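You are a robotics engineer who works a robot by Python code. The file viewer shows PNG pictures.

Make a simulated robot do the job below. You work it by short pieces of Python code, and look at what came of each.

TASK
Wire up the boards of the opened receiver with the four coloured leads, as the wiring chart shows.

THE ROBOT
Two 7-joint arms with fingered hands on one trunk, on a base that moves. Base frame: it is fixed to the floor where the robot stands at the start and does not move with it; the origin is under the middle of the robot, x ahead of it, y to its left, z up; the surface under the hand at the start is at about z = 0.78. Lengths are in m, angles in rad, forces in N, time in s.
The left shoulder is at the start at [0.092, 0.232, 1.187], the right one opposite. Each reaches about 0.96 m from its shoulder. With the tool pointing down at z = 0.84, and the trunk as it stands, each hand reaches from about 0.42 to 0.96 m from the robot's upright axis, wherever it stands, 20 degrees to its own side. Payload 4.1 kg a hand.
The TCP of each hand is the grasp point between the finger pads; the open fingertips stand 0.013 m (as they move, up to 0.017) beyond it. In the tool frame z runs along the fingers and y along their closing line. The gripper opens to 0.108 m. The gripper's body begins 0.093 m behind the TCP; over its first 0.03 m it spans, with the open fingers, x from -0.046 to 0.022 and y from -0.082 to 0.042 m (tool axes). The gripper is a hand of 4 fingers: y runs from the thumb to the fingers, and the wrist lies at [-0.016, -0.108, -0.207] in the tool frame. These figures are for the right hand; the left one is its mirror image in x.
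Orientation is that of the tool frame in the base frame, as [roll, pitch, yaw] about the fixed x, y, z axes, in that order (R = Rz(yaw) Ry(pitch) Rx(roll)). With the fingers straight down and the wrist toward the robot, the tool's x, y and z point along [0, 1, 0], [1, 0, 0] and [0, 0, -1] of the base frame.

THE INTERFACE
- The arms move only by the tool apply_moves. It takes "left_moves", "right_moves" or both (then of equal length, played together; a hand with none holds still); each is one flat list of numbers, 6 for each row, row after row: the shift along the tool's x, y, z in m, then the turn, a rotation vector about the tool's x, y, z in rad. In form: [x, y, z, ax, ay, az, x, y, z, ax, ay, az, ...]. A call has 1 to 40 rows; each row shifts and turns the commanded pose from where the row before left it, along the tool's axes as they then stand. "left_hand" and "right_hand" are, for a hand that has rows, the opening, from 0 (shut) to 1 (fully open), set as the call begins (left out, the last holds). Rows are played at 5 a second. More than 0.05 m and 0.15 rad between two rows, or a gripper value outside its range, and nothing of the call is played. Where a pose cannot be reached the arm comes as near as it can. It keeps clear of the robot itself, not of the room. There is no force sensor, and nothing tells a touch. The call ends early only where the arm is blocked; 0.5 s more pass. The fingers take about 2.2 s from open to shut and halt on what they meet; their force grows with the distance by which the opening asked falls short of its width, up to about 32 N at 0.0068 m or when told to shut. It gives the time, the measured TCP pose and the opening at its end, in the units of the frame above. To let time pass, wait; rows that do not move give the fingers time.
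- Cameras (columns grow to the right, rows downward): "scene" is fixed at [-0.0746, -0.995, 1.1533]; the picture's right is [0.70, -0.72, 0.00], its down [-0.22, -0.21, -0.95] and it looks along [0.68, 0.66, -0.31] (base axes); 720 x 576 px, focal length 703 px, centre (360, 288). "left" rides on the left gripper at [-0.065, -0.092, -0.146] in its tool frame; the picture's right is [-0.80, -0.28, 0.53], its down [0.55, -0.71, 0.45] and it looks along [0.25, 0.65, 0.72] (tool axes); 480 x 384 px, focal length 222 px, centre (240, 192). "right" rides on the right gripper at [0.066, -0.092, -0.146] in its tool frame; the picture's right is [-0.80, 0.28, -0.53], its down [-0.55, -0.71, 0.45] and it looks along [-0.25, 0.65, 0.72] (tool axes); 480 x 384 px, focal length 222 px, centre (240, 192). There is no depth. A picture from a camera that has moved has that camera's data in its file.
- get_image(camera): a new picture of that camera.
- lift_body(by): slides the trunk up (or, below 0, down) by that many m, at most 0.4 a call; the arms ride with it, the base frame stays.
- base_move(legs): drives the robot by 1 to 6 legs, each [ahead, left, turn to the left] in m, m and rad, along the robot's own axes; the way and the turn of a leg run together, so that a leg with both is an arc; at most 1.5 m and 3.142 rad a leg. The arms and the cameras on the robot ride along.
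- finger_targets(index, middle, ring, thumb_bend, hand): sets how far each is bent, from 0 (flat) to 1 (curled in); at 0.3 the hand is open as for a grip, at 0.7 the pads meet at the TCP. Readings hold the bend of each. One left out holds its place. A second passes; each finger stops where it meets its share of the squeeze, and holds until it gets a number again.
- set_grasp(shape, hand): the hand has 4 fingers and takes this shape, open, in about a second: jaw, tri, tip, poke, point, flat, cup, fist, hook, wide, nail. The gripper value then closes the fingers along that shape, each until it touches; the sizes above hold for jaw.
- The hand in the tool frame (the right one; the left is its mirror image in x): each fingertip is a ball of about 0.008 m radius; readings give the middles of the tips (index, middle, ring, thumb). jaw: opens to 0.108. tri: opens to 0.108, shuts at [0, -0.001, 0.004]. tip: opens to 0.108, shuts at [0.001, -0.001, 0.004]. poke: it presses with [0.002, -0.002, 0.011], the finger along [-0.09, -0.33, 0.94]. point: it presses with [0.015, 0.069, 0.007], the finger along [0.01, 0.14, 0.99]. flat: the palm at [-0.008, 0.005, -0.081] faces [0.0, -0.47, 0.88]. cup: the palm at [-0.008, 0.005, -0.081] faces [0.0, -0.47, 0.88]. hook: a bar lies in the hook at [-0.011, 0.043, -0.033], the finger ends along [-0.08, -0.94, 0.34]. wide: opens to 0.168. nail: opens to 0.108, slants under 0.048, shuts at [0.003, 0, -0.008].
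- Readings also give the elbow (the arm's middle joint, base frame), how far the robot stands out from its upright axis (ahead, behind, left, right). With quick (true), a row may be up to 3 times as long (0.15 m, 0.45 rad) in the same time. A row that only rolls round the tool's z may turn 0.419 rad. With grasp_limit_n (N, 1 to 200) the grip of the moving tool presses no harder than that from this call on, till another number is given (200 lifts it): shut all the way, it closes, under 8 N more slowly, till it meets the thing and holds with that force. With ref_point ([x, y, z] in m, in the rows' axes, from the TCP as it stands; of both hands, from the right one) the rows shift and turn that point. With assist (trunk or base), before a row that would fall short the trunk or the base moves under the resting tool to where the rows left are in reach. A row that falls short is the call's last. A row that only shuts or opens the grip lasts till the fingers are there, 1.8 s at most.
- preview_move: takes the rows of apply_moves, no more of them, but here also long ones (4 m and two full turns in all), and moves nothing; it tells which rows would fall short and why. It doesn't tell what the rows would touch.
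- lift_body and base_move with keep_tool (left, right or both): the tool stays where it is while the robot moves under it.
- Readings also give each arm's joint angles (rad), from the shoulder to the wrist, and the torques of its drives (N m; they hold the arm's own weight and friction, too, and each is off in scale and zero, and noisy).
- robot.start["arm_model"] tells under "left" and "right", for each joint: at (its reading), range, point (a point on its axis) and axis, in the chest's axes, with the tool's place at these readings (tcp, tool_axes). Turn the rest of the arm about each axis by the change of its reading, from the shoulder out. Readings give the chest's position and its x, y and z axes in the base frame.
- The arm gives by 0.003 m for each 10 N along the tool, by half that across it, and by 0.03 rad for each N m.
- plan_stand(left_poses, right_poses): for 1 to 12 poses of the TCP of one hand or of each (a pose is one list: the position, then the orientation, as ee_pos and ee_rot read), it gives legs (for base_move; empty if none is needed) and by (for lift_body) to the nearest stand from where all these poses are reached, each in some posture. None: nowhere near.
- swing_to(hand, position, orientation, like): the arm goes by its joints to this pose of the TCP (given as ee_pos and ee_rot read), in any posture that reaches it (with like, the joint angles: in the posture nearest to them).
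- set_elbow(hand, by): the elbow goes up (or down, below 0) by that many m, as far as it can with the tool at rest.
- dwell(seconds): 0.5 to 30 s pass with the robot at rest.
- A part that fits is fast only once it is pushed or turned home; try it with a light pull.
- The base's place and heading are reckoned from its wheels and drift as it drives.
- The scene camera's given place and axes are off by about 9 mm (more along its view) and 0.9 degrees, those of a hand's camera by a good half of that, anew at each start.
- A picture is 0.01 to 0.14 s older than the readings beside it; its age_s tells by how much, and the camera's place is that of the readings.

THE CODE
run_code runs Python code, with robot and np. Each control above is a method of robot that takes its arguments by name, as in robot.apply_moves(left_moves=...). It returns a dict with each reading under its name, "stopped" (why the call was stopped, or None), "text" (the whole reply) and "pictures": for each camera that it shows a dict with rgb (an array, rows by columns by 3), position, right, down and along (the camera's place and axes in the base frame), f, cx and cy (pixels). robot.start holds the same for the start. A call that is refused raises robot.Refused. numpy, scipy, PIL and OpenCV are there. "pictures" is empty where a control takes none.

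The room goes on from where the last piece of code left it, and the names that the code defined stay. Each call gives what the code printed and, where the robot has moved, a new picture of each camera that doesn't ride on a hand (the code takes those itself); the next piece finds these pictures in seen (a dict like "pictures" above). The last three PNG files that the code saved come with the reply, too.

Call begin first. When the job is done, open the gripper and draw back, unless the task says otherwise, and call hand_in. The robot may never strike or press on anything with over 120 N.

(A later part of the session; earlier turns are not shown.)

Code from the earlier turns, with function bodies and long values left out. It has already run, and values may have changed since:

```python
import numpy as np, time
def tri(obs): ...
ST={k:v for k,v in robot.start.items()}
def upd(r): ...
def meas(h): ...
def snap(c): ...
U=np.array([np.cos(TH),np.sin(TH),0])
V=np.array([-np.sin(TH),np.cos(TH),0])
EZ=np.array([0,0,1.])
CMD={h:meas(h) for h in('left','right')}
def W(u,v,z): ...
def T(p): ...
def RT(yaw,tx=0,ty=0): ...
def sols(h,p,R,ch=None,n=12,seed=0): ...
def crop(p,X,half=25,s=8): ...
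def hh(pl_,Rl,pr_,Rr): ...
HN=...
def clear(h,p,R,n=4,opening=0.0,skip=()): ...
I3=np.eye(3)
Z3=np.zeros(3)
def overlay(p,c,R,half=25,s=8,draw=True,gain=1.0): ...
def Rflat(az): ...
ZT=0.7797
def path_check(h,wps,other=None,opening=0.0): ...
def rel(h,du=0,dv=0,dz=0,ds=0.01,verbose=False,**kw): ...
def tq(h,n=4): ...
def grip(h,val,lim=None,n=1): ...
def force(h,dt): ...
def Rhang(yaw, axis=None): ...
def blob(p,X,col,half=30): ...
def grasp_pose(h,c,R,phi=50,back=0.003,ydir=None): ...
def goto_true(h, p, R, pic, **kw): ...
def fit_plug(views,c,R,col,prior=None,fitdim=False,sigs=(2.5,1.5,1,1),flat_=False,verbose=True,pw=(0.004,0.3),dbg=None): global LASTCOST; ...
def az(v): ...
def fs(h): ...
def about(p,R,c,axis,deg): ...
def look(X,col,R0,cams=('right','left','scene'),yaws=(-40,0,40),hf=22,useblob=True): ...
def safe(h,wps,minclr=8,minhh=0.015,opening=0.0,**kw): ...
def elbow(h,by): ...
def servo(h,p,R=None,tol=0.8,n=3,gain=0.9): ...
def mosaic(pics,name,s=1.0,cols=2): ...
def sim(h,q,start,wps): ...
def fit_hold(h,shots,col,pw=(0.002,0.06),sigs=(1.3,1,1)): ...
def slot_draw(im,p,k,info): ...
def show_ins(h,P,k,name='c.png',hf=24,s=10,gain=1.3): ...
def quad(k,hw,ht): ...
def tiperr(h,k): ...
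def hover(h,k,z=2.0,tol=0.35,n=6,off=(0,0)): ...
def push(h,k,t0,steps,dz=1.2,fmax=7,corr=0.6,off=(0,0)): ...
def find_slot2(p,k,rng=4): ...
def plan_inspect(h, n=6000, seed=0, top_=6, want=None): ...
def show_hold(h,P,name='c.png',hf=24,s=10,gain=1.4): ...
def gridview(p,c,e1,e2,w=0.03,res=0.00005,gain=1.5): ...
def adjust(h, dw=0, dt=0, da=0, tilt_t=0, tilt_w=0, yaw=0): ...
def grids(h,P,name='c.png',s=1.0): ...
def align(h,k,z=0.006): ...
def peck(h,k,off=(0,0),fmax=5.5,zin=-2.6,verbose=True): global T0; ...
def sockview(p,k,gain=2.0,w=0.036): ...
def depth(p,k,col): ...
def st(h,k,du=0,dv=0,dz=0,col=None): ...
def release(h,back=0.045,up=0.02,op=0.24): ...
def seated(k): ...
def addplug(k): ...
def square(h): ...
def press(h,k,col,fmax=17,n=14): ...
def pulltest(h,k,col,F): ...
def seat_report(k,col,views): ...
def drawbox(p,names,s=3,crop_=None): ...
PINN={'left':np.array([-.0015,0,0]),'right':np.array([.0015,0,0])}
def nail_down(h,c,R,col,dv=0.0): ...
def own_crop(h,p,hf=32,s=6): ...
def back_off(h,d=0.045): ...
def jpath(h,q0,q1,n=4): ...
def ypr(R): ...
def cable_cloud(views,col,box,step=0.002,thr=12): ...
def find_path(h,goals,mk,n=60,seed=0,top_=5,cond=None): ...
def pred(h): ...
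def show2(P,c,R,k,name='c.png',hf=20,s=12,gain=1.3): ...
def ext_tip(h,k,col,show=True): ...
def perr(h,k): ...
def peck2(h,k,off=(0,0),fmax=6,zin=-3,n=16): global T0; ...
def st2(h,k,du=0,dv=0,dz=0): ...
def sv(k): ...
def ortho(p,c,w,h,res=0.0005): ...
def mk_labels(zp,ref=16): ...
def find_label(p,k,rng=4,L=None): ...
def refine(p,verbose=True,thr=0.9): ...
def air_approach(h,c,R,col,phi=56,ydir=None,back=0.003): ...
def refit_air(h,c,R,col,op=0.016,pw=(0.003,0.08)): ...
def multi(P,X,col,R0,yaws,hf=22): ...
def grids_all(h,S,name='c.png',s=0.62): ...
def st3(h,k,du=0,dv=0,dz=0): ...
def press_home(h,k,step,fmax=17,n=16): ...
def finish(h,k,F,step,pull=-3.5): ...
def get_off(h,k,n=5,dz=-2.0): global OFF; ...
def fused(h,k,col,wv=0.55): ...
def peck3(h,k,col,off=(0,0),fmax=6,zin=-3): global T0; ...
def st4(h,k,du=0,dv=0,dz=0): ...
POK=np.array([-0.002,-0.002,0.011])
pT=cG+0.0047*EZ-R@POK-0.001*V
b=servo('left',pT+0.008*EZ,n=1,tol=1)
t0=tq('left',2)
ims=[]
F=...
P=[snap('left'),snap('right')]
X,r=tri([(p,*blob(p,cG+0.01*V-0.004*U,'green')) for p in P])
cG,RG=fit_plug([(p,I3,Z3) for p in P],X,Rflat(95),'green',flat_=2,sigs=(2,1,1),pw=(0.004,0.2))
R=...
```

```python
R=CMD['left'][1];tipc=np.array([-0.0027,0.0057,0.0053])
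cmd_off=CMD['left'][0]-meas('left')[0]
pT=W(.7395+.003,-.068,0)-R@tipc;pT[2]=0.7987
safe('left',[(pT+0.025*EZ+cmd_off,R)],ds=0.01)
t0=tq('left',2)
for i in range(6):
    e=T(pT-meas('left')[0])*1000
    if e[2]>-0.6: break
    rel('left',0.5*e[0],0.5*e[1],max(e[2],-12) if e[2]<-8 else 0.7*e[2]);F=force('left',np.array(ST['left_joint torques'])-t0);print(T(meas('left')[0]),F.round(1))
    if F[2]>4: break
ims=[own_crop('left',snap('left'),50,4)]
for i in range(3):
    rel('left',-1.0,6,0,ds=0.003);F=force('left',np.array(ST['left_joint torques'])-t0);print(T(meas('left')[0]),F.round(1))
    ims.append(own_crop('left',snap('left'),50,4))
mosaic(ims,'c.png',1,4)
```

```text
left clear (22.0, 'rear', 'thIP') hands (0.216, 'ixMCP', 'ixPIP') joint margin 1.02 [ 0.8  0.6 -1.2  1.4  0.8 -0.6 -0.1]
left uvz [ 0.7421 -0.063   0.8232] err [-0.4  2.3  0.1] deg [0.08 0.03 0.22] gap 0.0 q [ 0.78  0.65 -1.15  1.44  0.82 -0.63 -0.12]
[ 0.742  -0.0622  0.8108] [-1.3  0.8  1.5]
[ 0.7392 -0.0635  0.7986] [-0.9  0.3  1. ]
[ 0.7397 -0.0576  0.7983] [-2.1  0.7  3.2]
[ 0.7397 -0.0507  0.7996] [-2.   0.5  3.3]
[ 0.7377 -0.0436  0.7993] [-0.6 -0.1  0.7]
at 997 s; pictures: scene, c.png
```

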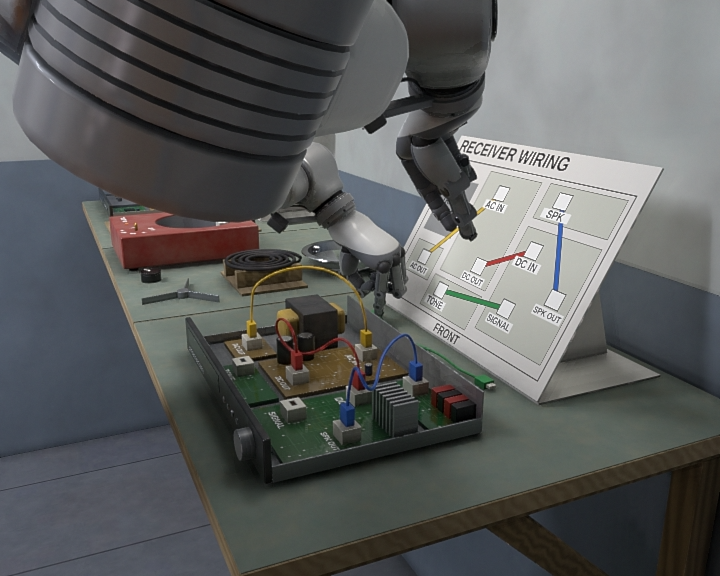

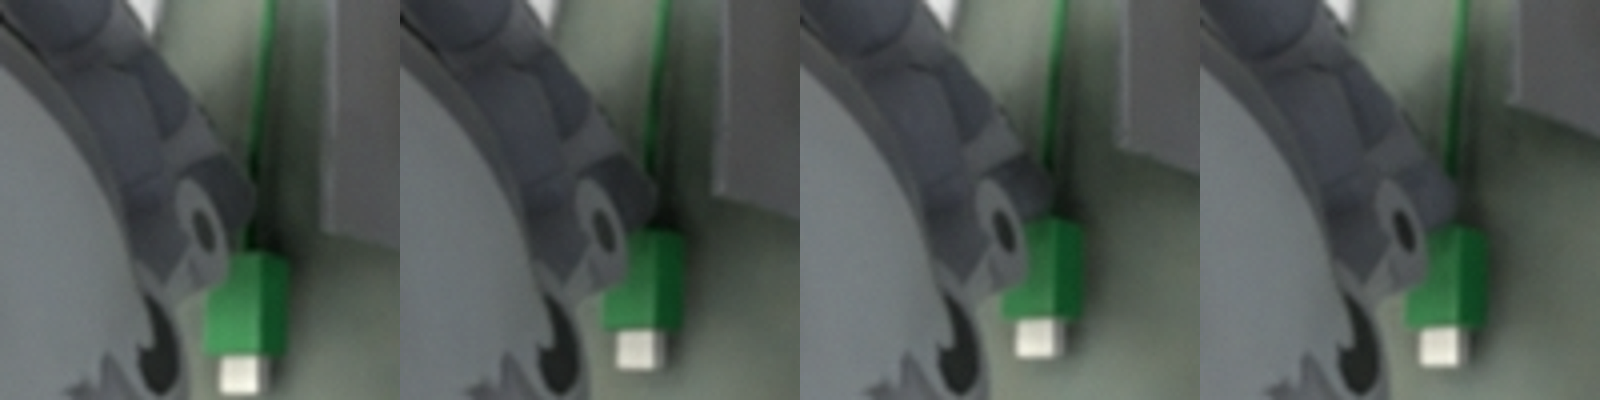

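```python
ims=[]
for i in range(5):
    rel('left',-1.3,6,0,ds=0.003);F=force('left',np.array(ST['left_joint torques'])-t0);print(T(meas('left')[0]),F.round(1))
    ims.append(own_crop('left',snap('left'),50,4))
mosaic(ims,'d.png',0.9,5)
rel('left',0,-3,6);rel('left',0,0,50)
upd(robot.set_grasp(shape='nail',hand='left'));grip('left',0.25,None,5)
safe('left',[(W(.725,-.005,.87),RT(-10))],ds=0.015,opening=0.02)
P=[snap('left'),snap('right')];print(refine(P[0],False),refine(P[1],False))
mosaic([P[0]['rgb'],P[1]['rgb']],'c.png',1.6,2)
```

```text
[ 0.7359 -0.0388  0.7985] [-1.6  0.6  2.5]
[ 0.735  -0.0323  0.7983] [-1.1  0.1  2. ]
[ 0.7339 -0.0263  0.7985] [-0.7  0.2  2.2]
[ 0.7334 -0.0217  0.7982] [ 0.2 -0.4  0.9]
[ 0.731  -0.0142  0.7995] [-0.4 -0.1  1.5]
left gap 0.0262 tips [-0.0022, 0.0207, -0.0087] [-0.0004, -0.0214, -0.0088]
left clear (52.4, 'rear', 'ixT') hands (0.227, 'cam', 'ixMCP') joint margin 0.91 [ 0.6  0.6 -0.8  1.6  0.4 -1.   0.8]
left uvz [ 0.7259 -0.0029  0.8699] err [ 0.9  2.1 -0.1] deg [-0.39 -0.26  0.16] gap 0.0262 q [ 0.57  0.64 -0.82  1.62  0.42 -1.04  0.76]
0 5
at 1010 s; pictures: scene, d.png, c.png
```

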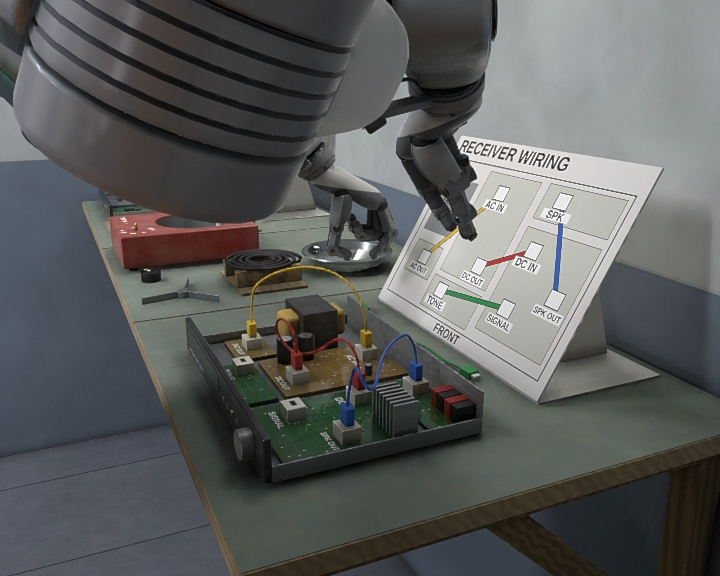

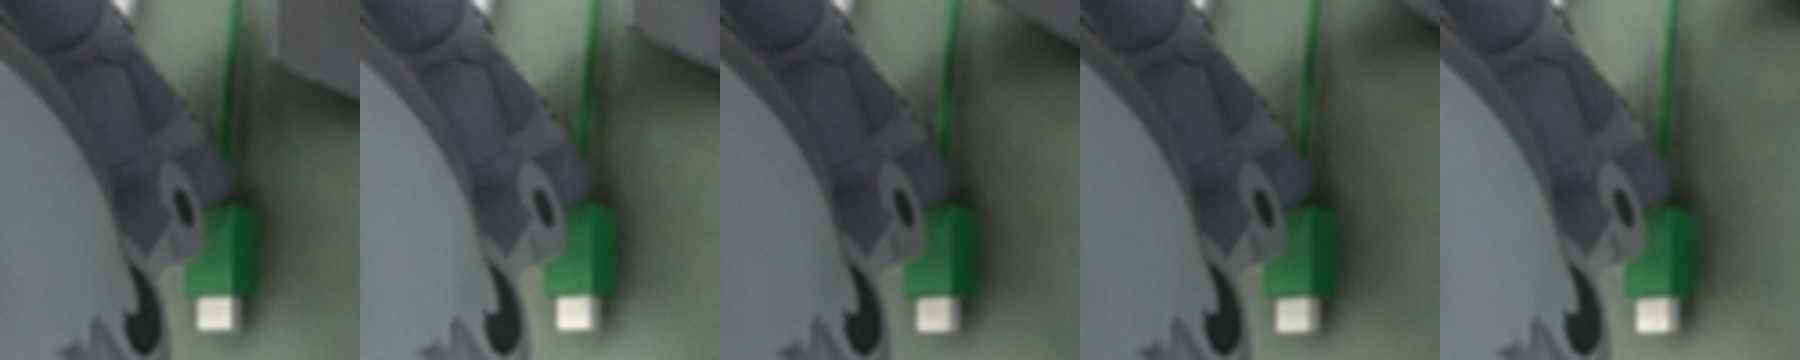

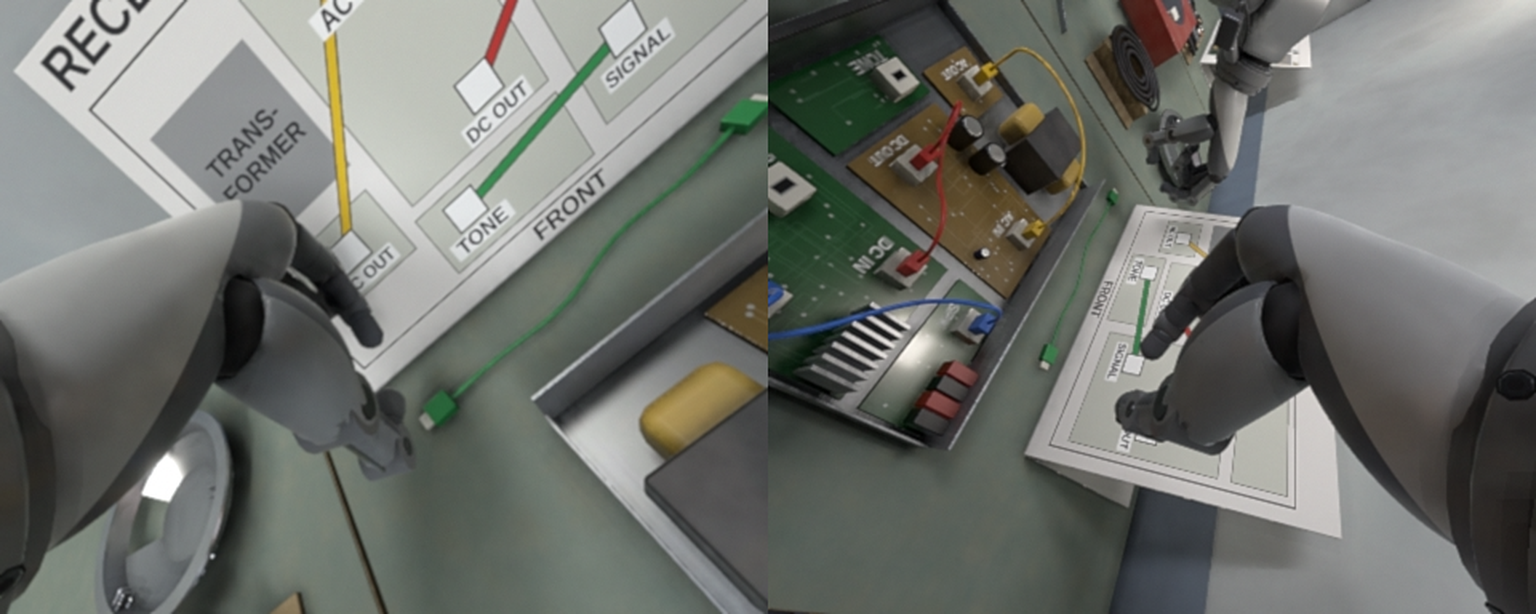

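```python
X,r=tri([(P[0],438/1.6,408/1.6),(P[1],(1112-768)/1.6,197/1.6)]);print(T(X),r);X[2]=ZT+.0047
cG,RG=fit_plug([(p,I3,Z3) for p in P],X,Rflat(97),'green',flat_=2,sigs=(2,1,1),pw=(0.004,0.2))
print(T(cG),az(RG[:,2]))
yw=az(RG[:,2])-90;Rt=RT(yw-2);p=cG.copy();p[2]=.7925
print(clear('left',p,Rt,5,opening=0.02,skip=('table',))[:4])
tgt=cG-Rt@PINN['left'];safe('left',[(np.r_[tgt[:2],0.83],Rt)],ds=0.01,opening=0.02)
a=nail_down('left',cG,RG,'green',0)
P=[snap('left'),snap('right')];refine(P[1],False)
mosaic([np.clip(crop(p,cG,hf,s)[0]*1.4,0,255).astype(np.uint8) for p,hf,s in zip(P,(60,30),(5,10))],'c.png',1,2)
```

```text
[0.7333 0.0035 0.7824] [array([0.5, 0.7]), array([0.3, 0.2])]
px [593, 167] cost/px 0.197
[0.7314 0.0009 0.7843] 94.03347270661797
[(15.0, 'chart', 'ixPIP'), (40.0, 'rear', 'thIP'), (40.9, 'wallL', 'thIP'), (42.9, 'floor', 'thIP')]
left clear (33.1, 'chart', 'ixPIP') hands (0.221, 'cam', 'ixP') joint margin 0.92 [ 0.5  0.5 -0.8  1.5  0.3 -1.1  0.9]
left uvz [0.7327 0.0058 0.8283] err [ 1.3  3.4 -1.7] deg [-0.24  0.2  -0.25] gap 0.0265 q [ 0.55  0.54 -0.8   1.48  0.26 -1.06  0.93]
  plug-pinch [  0.3  -4.  -12.8] plug est moved [ 0.1 -2.   0.1]
  plug-pinch [ 1.   0.8 -4.8] plug est moved [ 1.4 -2.2  0.1]
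  z 0.7851 F [ 0.3  0.1 -1. ]
  z 0.7833 F [ 0.8  0.3 -0.6]
  z 0.7833 F [ 0.5  0.3 -0.8]
  z 0.7816 F [-0.8  0.1  0.4]
  z 0.7816 F [0.9 0.5 0.8]
  z 0.7800 F [0.7 1.  3.7]
at 1017 s; pictures: scene, c.png
```

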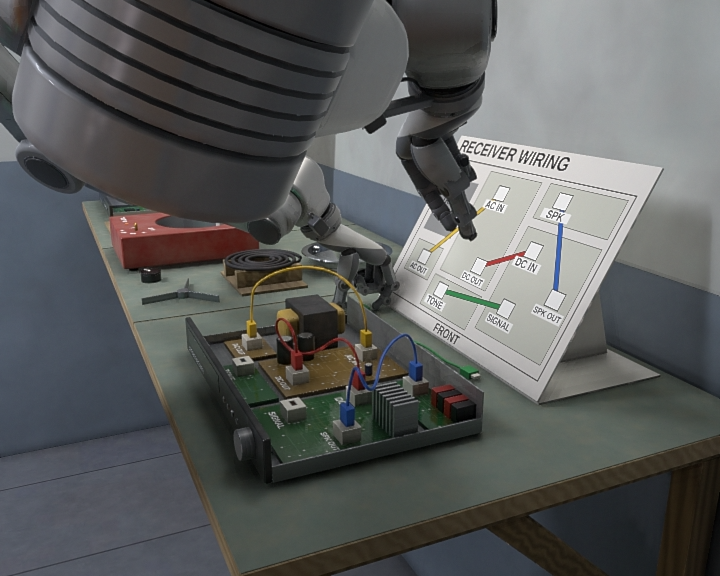

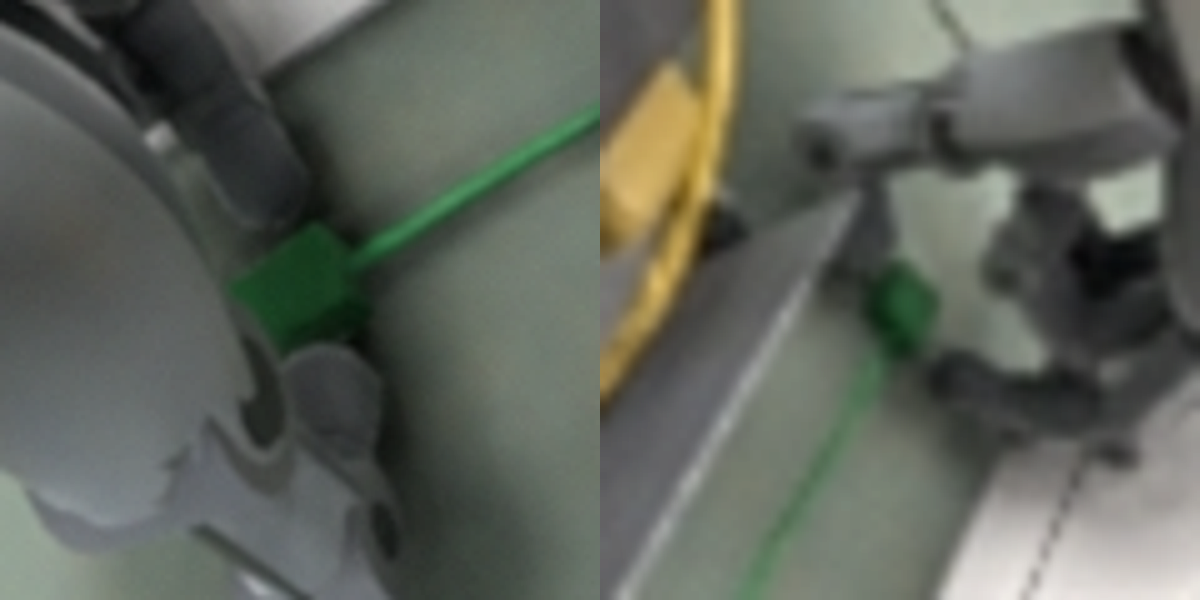

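```python
grip('left',0,5,8)
rel('left',-2,0,20,ds=0.004)
grip('left',0,12,4)
P=[snap('left'),snap('right')];refine(P[1],False)
mosaic([np.clip(crop(p,meas('left')[0],hf,s)[0]*1.6,0,255).astype(np.uint8) for p,hf,s in zip(P,(60,30),(5,10))],'c.png',1,2)
```

```text
left gap 0.0135 tips [-0.0035, 0.0148, -0.0084] [-0.0011, -0.0128, -0.0096]
left gap 0.0112 tips [-0.0023, 0.0145, -0.0082] [-0.0011, -0.0128, -0.0096]
at 1022 s; pictures: scene, c.png
```

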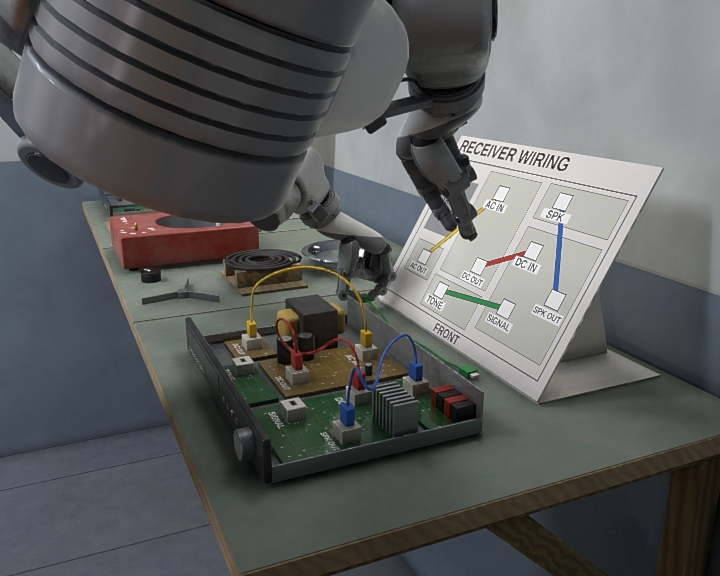

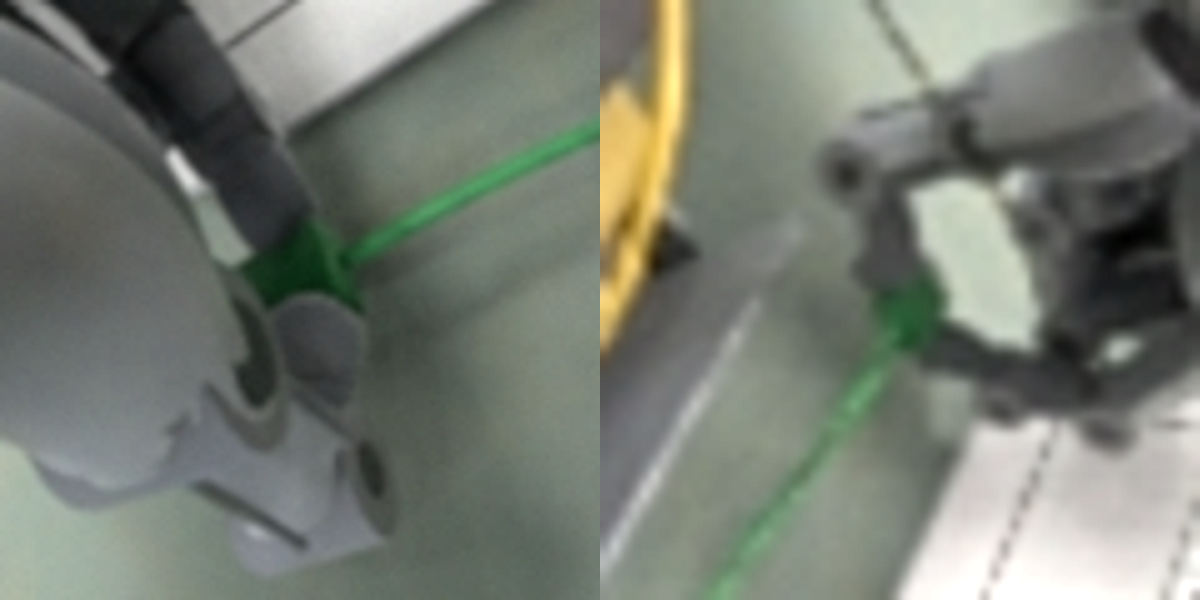

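```python
safe('right',[(W(.59,-.34,.99),RT(95,0,-52))],ds=0.02,grip=0.36,opening=0.02)
safe('left',[(W(.728,.0,.87),CMD['left'][1])],ds=0.006,minclr=0)
safe('left',[(W(.732,-.06,.97),RT(0)),(W(.735,-.10,1.08),RT(0)),(W(.735,-.11,1.19),RT(-5,0,5))],ds=0.012)
print(ST['left_finger_gap'])
safe('left',[(W(.73,-.20,1.19),RT(-75,0,10))],ds=0.01,da=0.05)
upd(robot.dwell(seconds=4))
P=[snap('left'),snap('right'),snap('scene')];print(refine(P[0],False),refine(P[1],False),ST['left_finger_gap'])
mosaic([P[0]['rgb'],P[1]['rgb']],'c.png',1.6,2)
```

```text
right clear (141.2, 'pDCIN', 'ixT') hands (0.215, 'cam', 'ixPIP') joint margin 0.24 [ 0.3  0.9 -0.8  2.3  0.4 -0.7 -0.7]
right uvz [ 0.5875 -0.3427  0.9892] err [-2.5 -2.7 -0.8] deg [-0.04 -0.14 -0.01] gap 0.0374 q [ 0.3   0.89 -0.84  2.29  0.36 -0.69 -0.64]
left clear (14.5, 'table', 'ixT') hands (0.212, 'cam', 'ixPIP') joint margin 0.84 [ 0.6  0.6 -0.8  1.6  0.3 -1.2  0.9]
left uvz [0.7271 0.0021 0.8671] err [-0.9  2.1 -2.9] deg [-0.13  0.32 -0.3 ] gap 0.0108 q [ 0.56  0.57 -0.78  1.59  0.3  -1.17  0.93]
left clear (59.9, 'rear', 'thT') hands (0.175, 'cam', 'rMCP') joint margin 0.18 [ 1.1  0.5 -0.7  1.8  0.6 -1.8  0.9]
left uvz [ 0.7341 -0.1071  1.1872] err [-0.9  2.9 -2.8] deg [-0.14 -0.14  0.01] gap 0.0116 q [ 1.07  0.51 -0.66  1.83  0.61 -1.83  0.88]
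0.0116
left clear (219.6, 'chart', 'ixT') hands (0.221, 'ixT', 'rP') joint margin 0.23 [ 1.2  0.5 -0.6  1.7  1.2 -1.4 -0.2]
left uvz [ 0.73   -0.1993  1.1892] err [ 0.   0.7 -0.8] deg [-0.21 -0.2   0.02] gap 0.0113 q [ 1.15  0.52 -0.64  1.7   1.22 -1.44 -0.22]
3 5 0.0112
at 1044 s; pictures: scene, c.png
```

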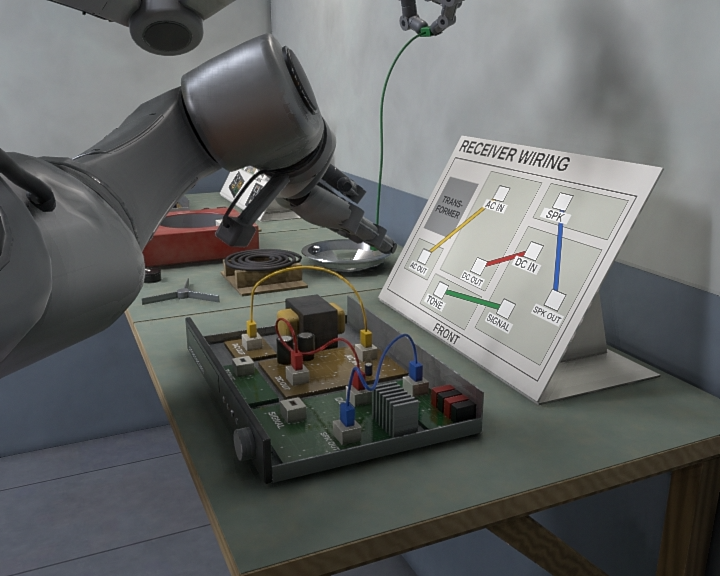

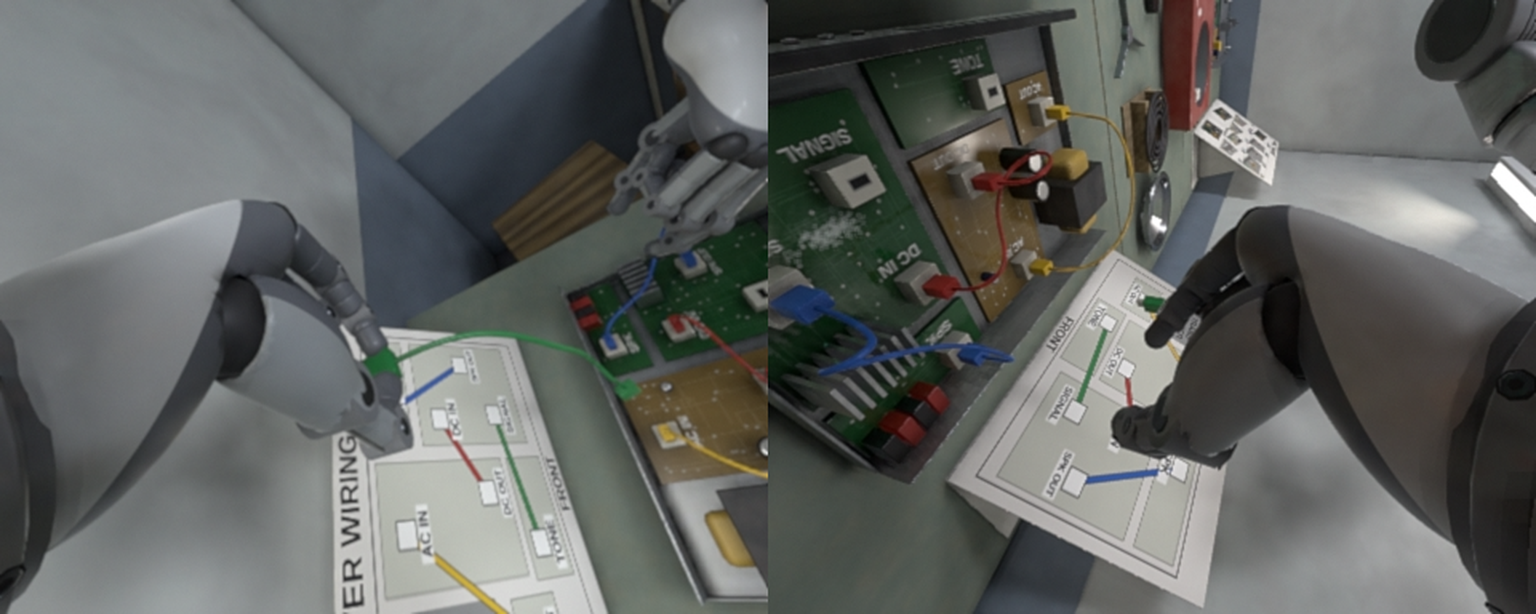

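```python
X,r=tri([(P[0],627/1.6,389/1.6),(P[1],(1153-768)/1.6,304/1.6)]);print(T(X),r)
safe('right',[(W(.585,-.25,.975),RT(80,0,-58))],ds=0.012,opening=0.02)
upd(robot.dwell(seconds=2))
cP,RP,P=look(X,'green',Rhang(90),yaws=(-60,-30,0,30,60,90))
```

```text
[ 0.654  -0.2168  0.9492] [array([0.8, 0.2]), array([0. , 0.6])]
right clear (126.9, 'pDCIN', 'thT') hands (0.204, 'thT', 'rP') joint margin 0.24 [ 0.2  0.4 -0.9  2.1 -0.2 -1.  -0.5]
right uvz [ 0.5824 -0.2487  0.9733] err [-2.6  1.3 -1.7] deg [ 0.2  -0.02  0.26] gap 0.0374 q [ 0.19  0.4  -0.89  2.16 -0.22 -0.96 -0.55]
blob [ 0.6543 -0.2151  0.9504] [array([0.4, 0.2]), array([0.5, 0.2]), array([0.4, 0.3])]
   [ 0.6545 -0.2136  0.9497] yaw 146.4 [ 0.054 -0.02  -0.998] cost 0.795
   [ 0.6543 -0.2141  0.9497] yaw 112.7 [-0.077 -0.238 -0.968] cost 0.729
   [ 0.6545 -0.2138  0.9496] yaw 113.0 [-0.094 -0.23  -0.969] cost 0.735
   [ 0.6537 -0.2151  0.9502] yaw 27.0 [-0.053 -0.033 -0.998] cost 0.347
   [ 0.6537 -0.2151  0.9503] yaw 26.9 [-0.044 -0.027 -0.999] cost 0.347
   [ 0.6538 -0.2154  0.9502] yaw 17.1 [-0.013 -0.022 -1.   ] cost 0.309
at 1048 s; pictures: scene, c.png
```

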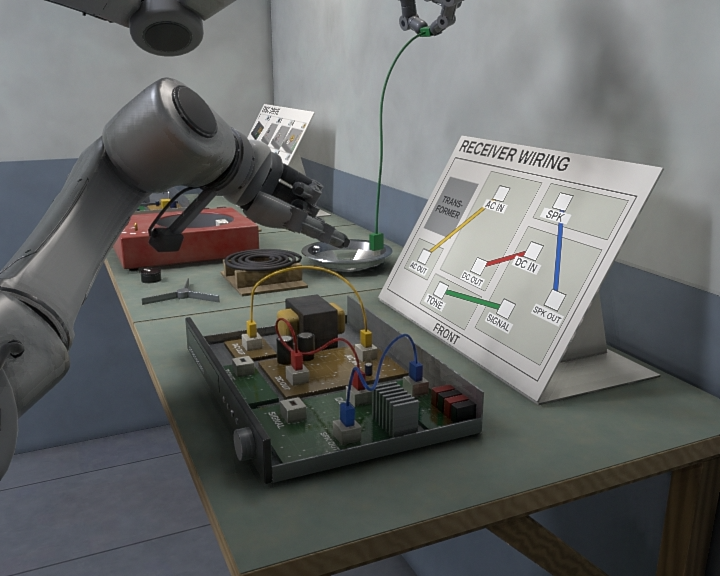

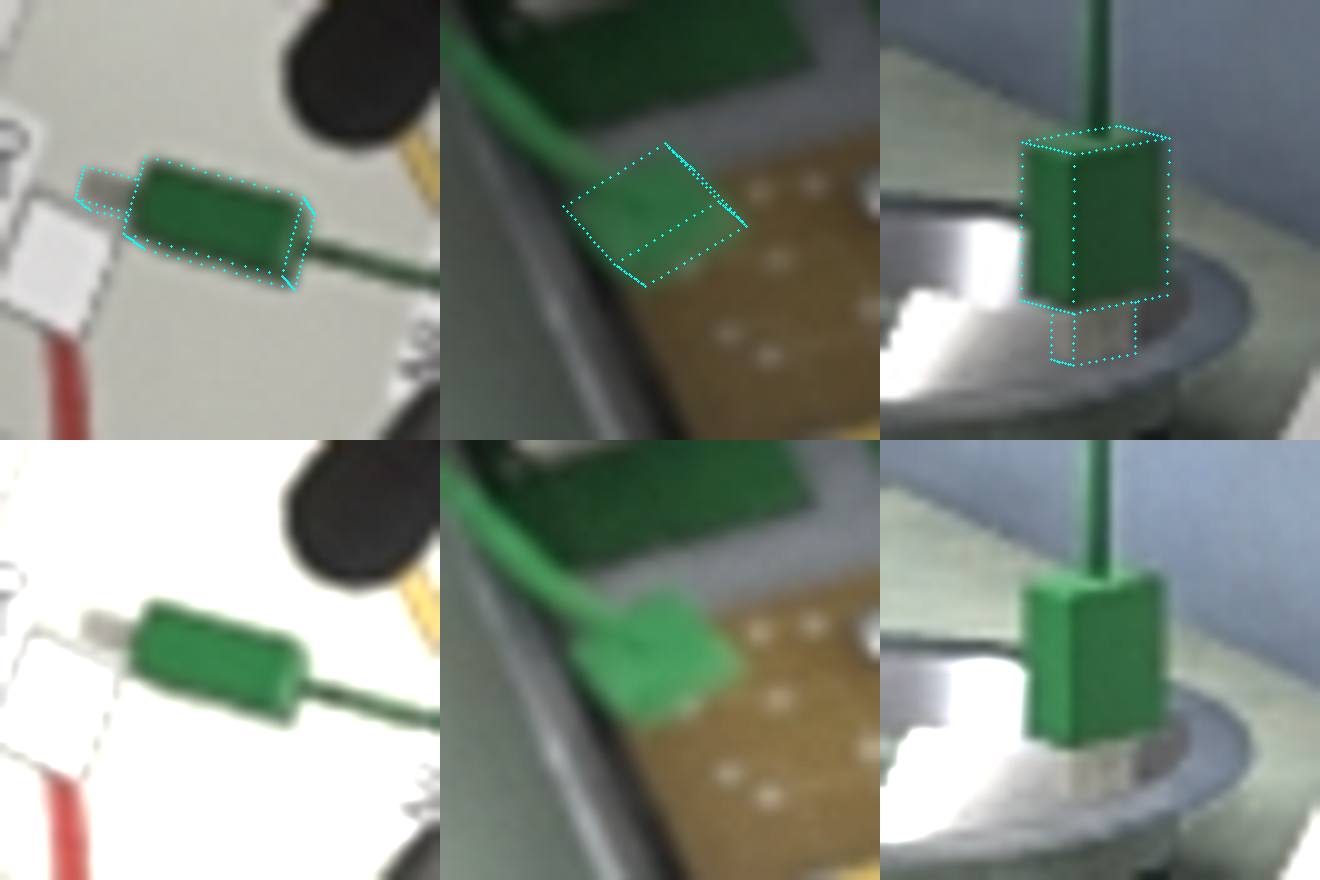

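```python
for d in (40,55,70,-50,-65):
    ws=[about(*CMD['left'],cP,EZ,d*t) for t in (0.33,0.67,1)]
    print(d,T(ws[-1][0]).round(3),sim('left',ST['left_joint angles'],CMD['left'],ws))
for yaw in (50,60,70,80):
    pg,Rg=grasp_pose('right',cP,Rhang(yaw),58,back=0.005)
    print(yaw,clear('right',pg,Rg,1),sim('right',ST['right_joint angles'],CMD['right'],[(pg,Rg)]))
```

```text
40 [ 0.702 -0.155  1.19 ] (0.34, array([ 1.08,  0.54, -0.7 ,  1.93,  0.79, -1.67,  0.53]), array([0.46, 0.14, 1.21]))
55 [ 0.685 -0.144  1.19 ] (0.17, array([ 1.08,  0.52, -0.73,  1.99,  0.67, -1.84,  0.78]), array([0.46, 0.13, 1.2 ]))
70 [ 0.665 -0.139  1.19 ] (0.0, array([ 1.11,  0.5 , -0.79,  2.03,  0.63, -2.01,  1.06]), array([0.47, 0.12, 1.21]))
-50 [ 0.715 -0.264  1.19 ] (0.34, array([ 1.35,  0.32, -0.62,  1.2 ,  1.67, -1.67, -1.15]), array([0.5 , 0.03, 1.28]))
-65 [ 0.7   -0.278  1.19 ] (0.21, array([ 1.41,  0.26, -0.63,  1.07,  1.74, -1.79, -1.39]), array([0.5, 0. , 1.3]))
50 [(109.4, 'pACIN', 'ixT')] (0.36, array([ 0.27, -0.04, -0.78,  1.67, -0.72, -1.14, -0.25]), array([ 0.23, -0.41,  0.96]))
60 [(109.3, 'pACIN', 'ixT')] (0.38, array([ 0.27,  0.06, -0.81,  1.77, -0.55, -1.05, -0.36]), array([ 0.23, -0.45,  0.96]))
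70 [(109.2, 'pACIN', 'ixT')] (0.38, array([ 0.29,  0.18, -0.83,  1.85, -0.36, -0.97, -0.46]), array([ 0.24, -0.49,  0.97]))
80 [(109.2, 'pACIN', 'ixT')] (0.38, array([ 0.33,  0.31, -0.86,  1.91, -0.16, -0.87, -0.54]), array([ 0.26, -0.54,  0.98]))
at 1048 s; pictures: none, as the robot has not moved
```

```python
ws=[about(*CMD['left'],cP,EZ,52*t) for t in (0.33,0.67,1)]
safe('left',ws,ds=0.008,da=0.04)
upd(robot.dwell(seconds=3))
cP,RP,P=look(cP,'green',Rhang(70),yaws=(-50,-25,0,25,50))
```

```text
left clear (232.7, 'chart', 'ixT') hands (0.179, 'thT', 'rP') joint margin 0.21 [ 1.1  0.5 -0.7  2.   0.7 -1.8  0.7]
left uvz [ 0.6893 -0.1429  1.1881] err [ 0.7  3.  -1.9] deg [-0.12 -0.05 -0.33] gap 0.0116 q [ 1.07  0.53 -0.71  2.    0.7  -1.8   0.73]
blob [ 0.6558 -0.2123  0.9491] [array([0.5, 0.4]), array([-0.1,  0.1]), array([-0.2,  0.5])]
   [ 0.6561 -0.2119  0.9482] yaw 112.4 [-0.062 -0.163 -0.985] cost 0.741
   [ 0.6562 -0.2115  0.9481] yaw 112.6 [-0.069 -0.187 -0.98 ] cost 0.748
   [ 0.656  -0.2119  0.9483] yaw 112.2 [-0.053 -0.152 -0.987] cost 0.753
   [ 0.6559 -0.2119  0.9488] yaw 27.1 [-0.036 -0.011 -0.999] cost 0.338
   [ 0.6559 -0.2122  0.9488] yaw 17.8 [-0.018 -0.019 -1.   ] cost 0.296
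at 1057 s; pictures: scene, c.png
```

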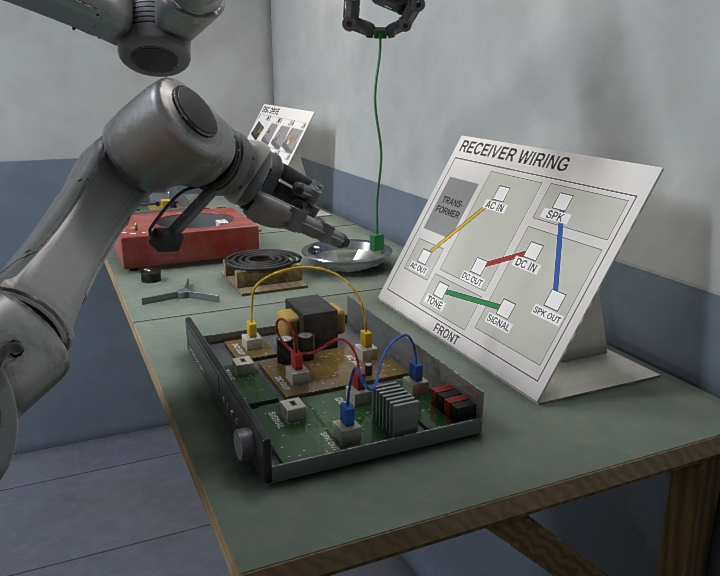

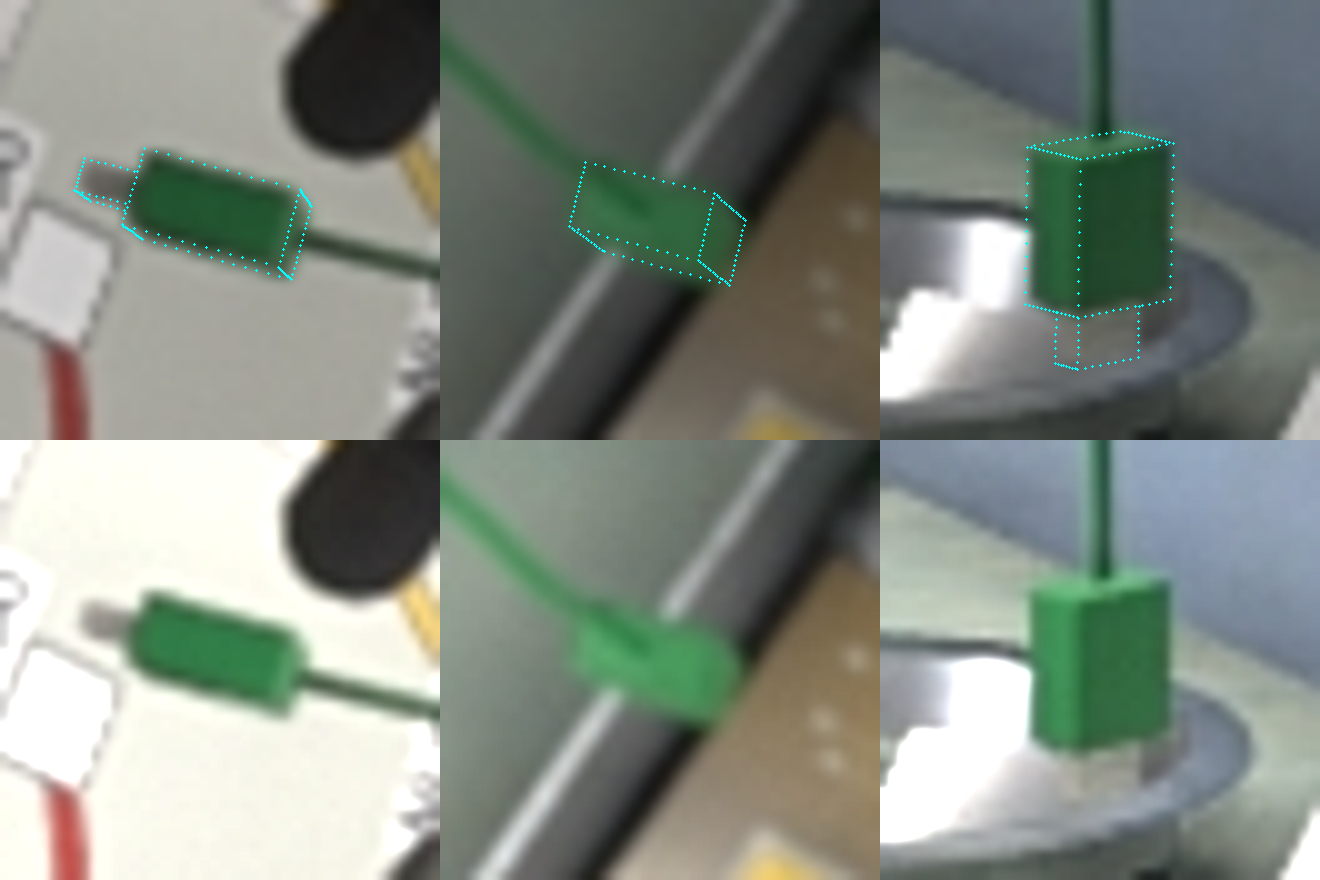

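```python
ws=[about(*CMD['left'],cP,EZ,-50*t) for t in (0.33,0.67,1)]
safe('left',ws,ds=0.008,da=0.04)
upd(robot.dwell(seconds=3))
cP,RP,P=look(cP,'green',Rhang(17),yaws=(-15,0,15))
pg,Rg=grasp_pose('right',cP,RP,-19,back=0.004,ydir=U)
x=hh(*meas('left'),pg,Rg);print(T(pg),ypr(Rg),(x[0],HN[x[1]],HN[x[2]]))
print([(round(m,2),q.round(1),T(J[3]).round(2)) for m,q,J in sols('right',pg,Rg,n=20)])
hz=Rg[:,2].copy();hz[2]=0;hz/=np.linalg.norm(hz);print(T(hz))
wr=[(W(.585,-.21,.98),RT(55,0,-25)),(W(.60,-.16,.97),RT(25,0,12)),(pg-0.04*hz,Rg)]
print(sim('right',ST['right_joint angles'],CMD['right'],wr+[(pg,Rg)]));path_check('right',wr,opening=0.02)
```

```text
left clear (233.8, 'chart', 'ixT') hands (0.18, 'thT', 'rP') joint margin 0.22 [ 1.2  0.5 -0.6  1.7  1.2 -1.4 -0.2]
left uvz [ 0.7272 -0.192   1.1892] err [-0.6  2.7 -0.8] deg [-0.47 -0.11  0.16] gap 0.0107 q [ 1.14  0.53 -0.64  1.72  1.2  -1.44 -0.18]
blob [ 0.6544 -0.2102  0.9493] [array([0.3, 0.2]), array([0.6, 0.2]), array([0.4, 0.2])]
   [ 0.6542 -0.21    0.9494] yaw 28.1 [-0.023 -0.    -1.   ] cost 0.376
   [ 0.6541 -0.2103  0.9493] yaw 18.1 [-0.003 -0.009 -1.   ] cost 0.340
   [ 0.6541 -0.2103  0.9493] yaw 18.1 [-0.002 -0.008 -1.   ] cost 0.344
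[ 0.6547 -0.2121  0.9559] [18.1  0.3 18.6] (np.float64(0.103), 'ixT', 'palm')
[(np.float64(0.7), array([ 1.3,  0.8, -1.5,  1.6, -2.2,  0.6, -2. ]), array([ 0.47, -0.61,  1.28])), (np.float64(0.63), array([ 0.9,  0.7, -1.2,  1.9,  0.6, -1. ,  1.3]), array([ 0.41, -0.62,  1.15]))]
[-0.3276  0.9448  0.    ]
(0.15, array([ 0.41, -0.2 , -0.18,  1.78,  0.15, -1.53,  0.19]), array([ 0.28, -0.36,  0.99]))
right clear (112.2, 'pACIN', 'ixT') hands (0.1, 'ixT', 'palm') joint margin 0.15 [ 0.4 -0.1 -0.1  1.8  0.2 -1.5  0.1]
at 1066 s; pictures: scene, c.png
```

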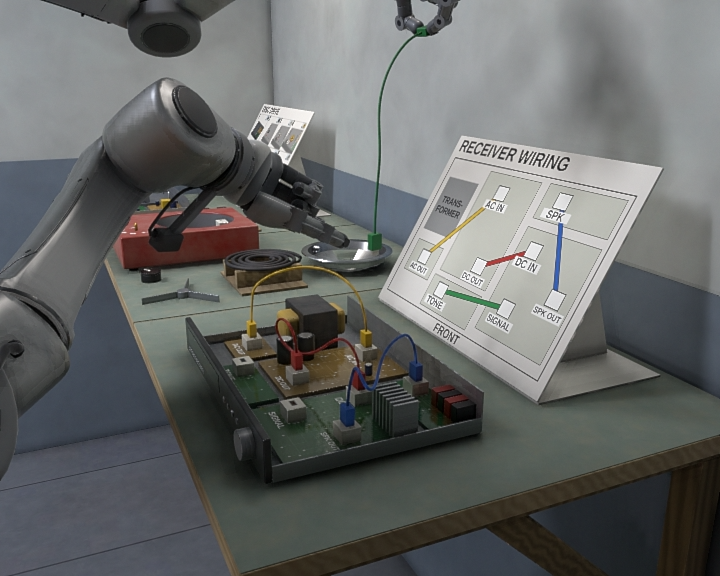

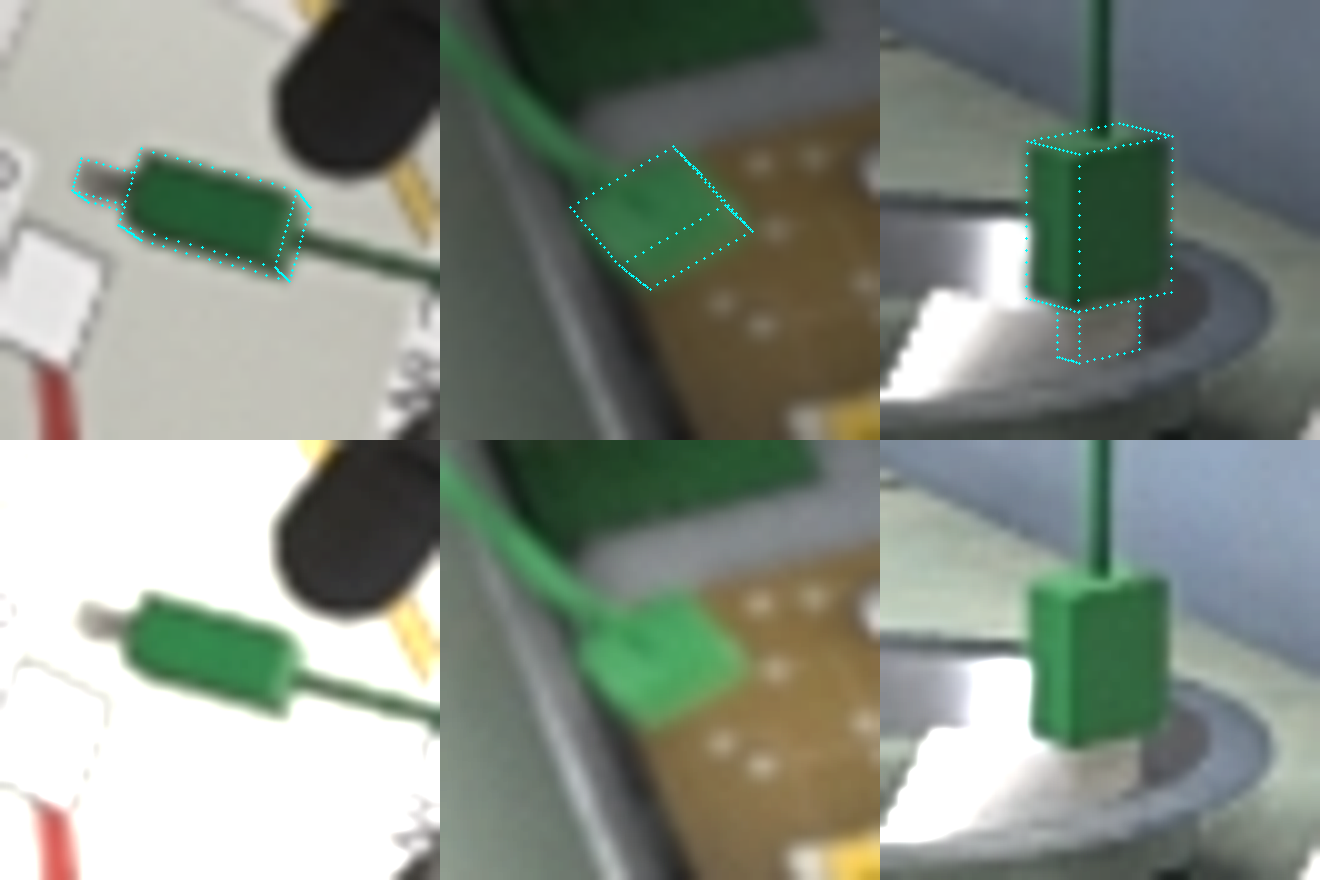

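```python
safe('right',[(W(.61,-.30,.98),RT(60,0,-25))],ds=0.015,opening=0.02)
elbow('right',0.12)
safe('right',[(W(.665,-.29,.965),RT(22,0,15))],ds=0.015,opening=0.02)
print(T(np.array(ST['right_elbow'])))
P=air_approach('right',cP,RP,'green',-19,ydir=U,back=0.004)
```

```text
right clear (126.4, 'pDCIN', 'thT') hands (0.137, 'ixT', 'rMCP') joint margin 0.33 [ 0.4  0.3 -0.6  2.2  0.3 -1.5 -0.3]
right uvz [ 0.6058 -0.3017  0.979 ] err [-4.2 -1.7 -1. ] deg [ 0.22 -0.1   0.05] gap 0.0374 q [ 0.34  0.31 -0.59  2.17  0.26 -1.48 -0.3 ]
right elbow [ 0.3453 -0.6612  1.098 ] [ 0.62  0.73 -1.02  2.2   0.34 -1.24  0.23]
right clear (117.2, 'pSPK', 'thT') hands (0.114, 'ixT', 'palm') joint margin 0.35 [ 0.6  0.6 -0.7  1.9  0.7 -1.2  0.7]
right uvz [ 0.6627 -0.293   0.9642] err [-2.3 -3.  -0.8] deg [ 0.19 -0.14  0.07] gap 0.0374 q [ 0.56  0.56 -0.68  1.93  0.64 -1.23  0.7 ]
[ 0.3405 -0.6154  1.0629]
right clear (114.5, 'pSPK', 'thT') hands (0.115, 'ixT', 'palm') joint margin 0.61 [ 0.6  0.5 -0.7  1.9  0.6 -1.2  0.8]
right uvz [ 0.6633 -0.2513  0.957 ] err [-3.8 -1.2  0.8] deg [-0.14 -0.09 -0.1 ] gap 0.0374 q [ 0.56  0.46 -0.7   1.88  0.56 -1.24  0.8 ]
  to go [-1.5  3.5  1.2]
  to go [ 0.5 -1.  -0.5]
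  to go [-1.6  1.1  0.3]
right gap 0.0257 tips [-0.0009, 0.0204, 0.0036] [-0.0018, -0.0206, 0.0035]
  to go [-1.1  1.2  0.1]
  to go [-0.1 -1.   0.6]
  to go [ 0.7  0.3 -0.1]
plug in tool [-0.3  0.7  6.9] want [-0.3  0.   6.8]
at 1082 s; pictures: scene, c.png
```

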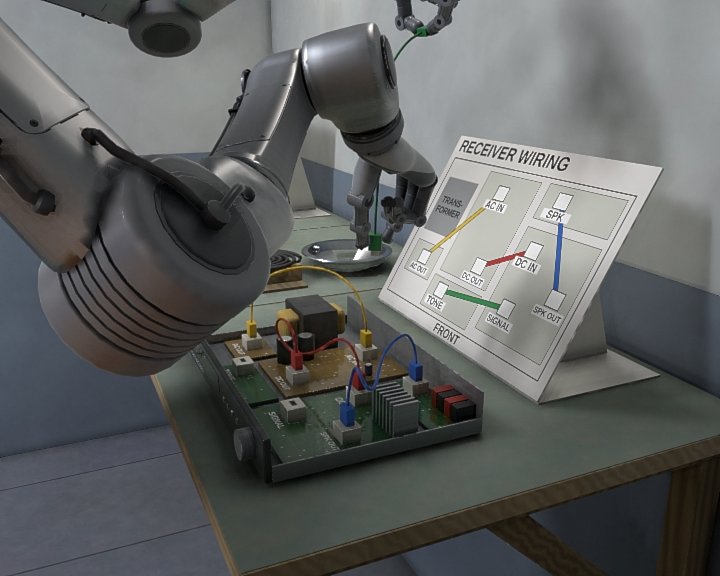

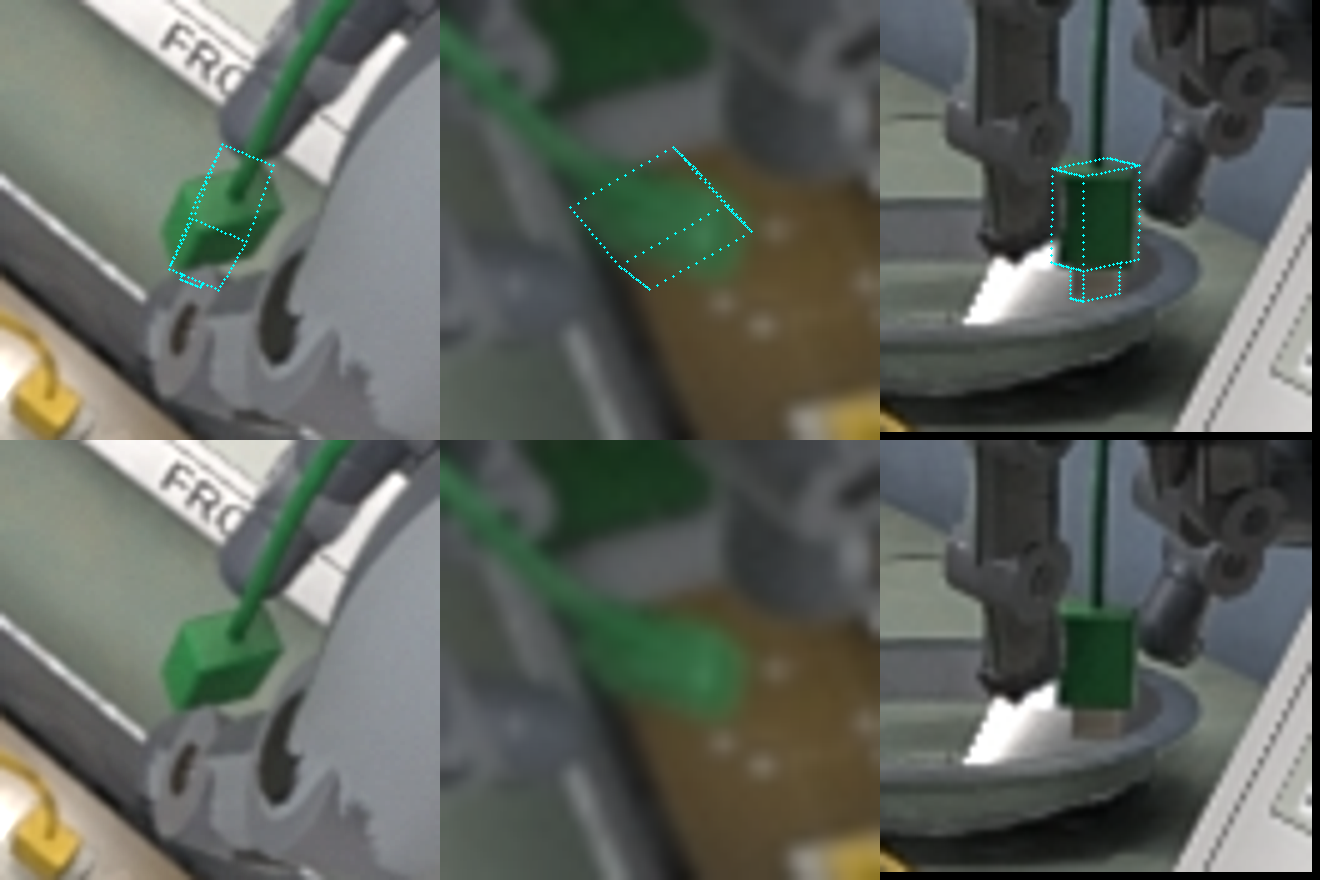

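```python
upd(robot.dwell(seconds=2))
c2,R2,P=refit_air('right',cP,Rhang(-28),'green',pw=(0.003,0.4))
mosaic([crop(P[0],cP+0.06*EZ,150,2)[0],crop(P[1],cP+0.08*EZ,75,4)[0],crop(P[2],cP+0.10*EZ,150,2)[0]],'d.png',1,3)
```

```text
px [616, 304, 494] cost/px 0.376
moved [-0.1 -0.1 -0.8] yaw -28.0 -> -31.2 [ 0.014  0.019 -1.   ] in tool [-0.5  0.8  7.2]
at 1084 s; pictures: scene, c.png, d.png
```

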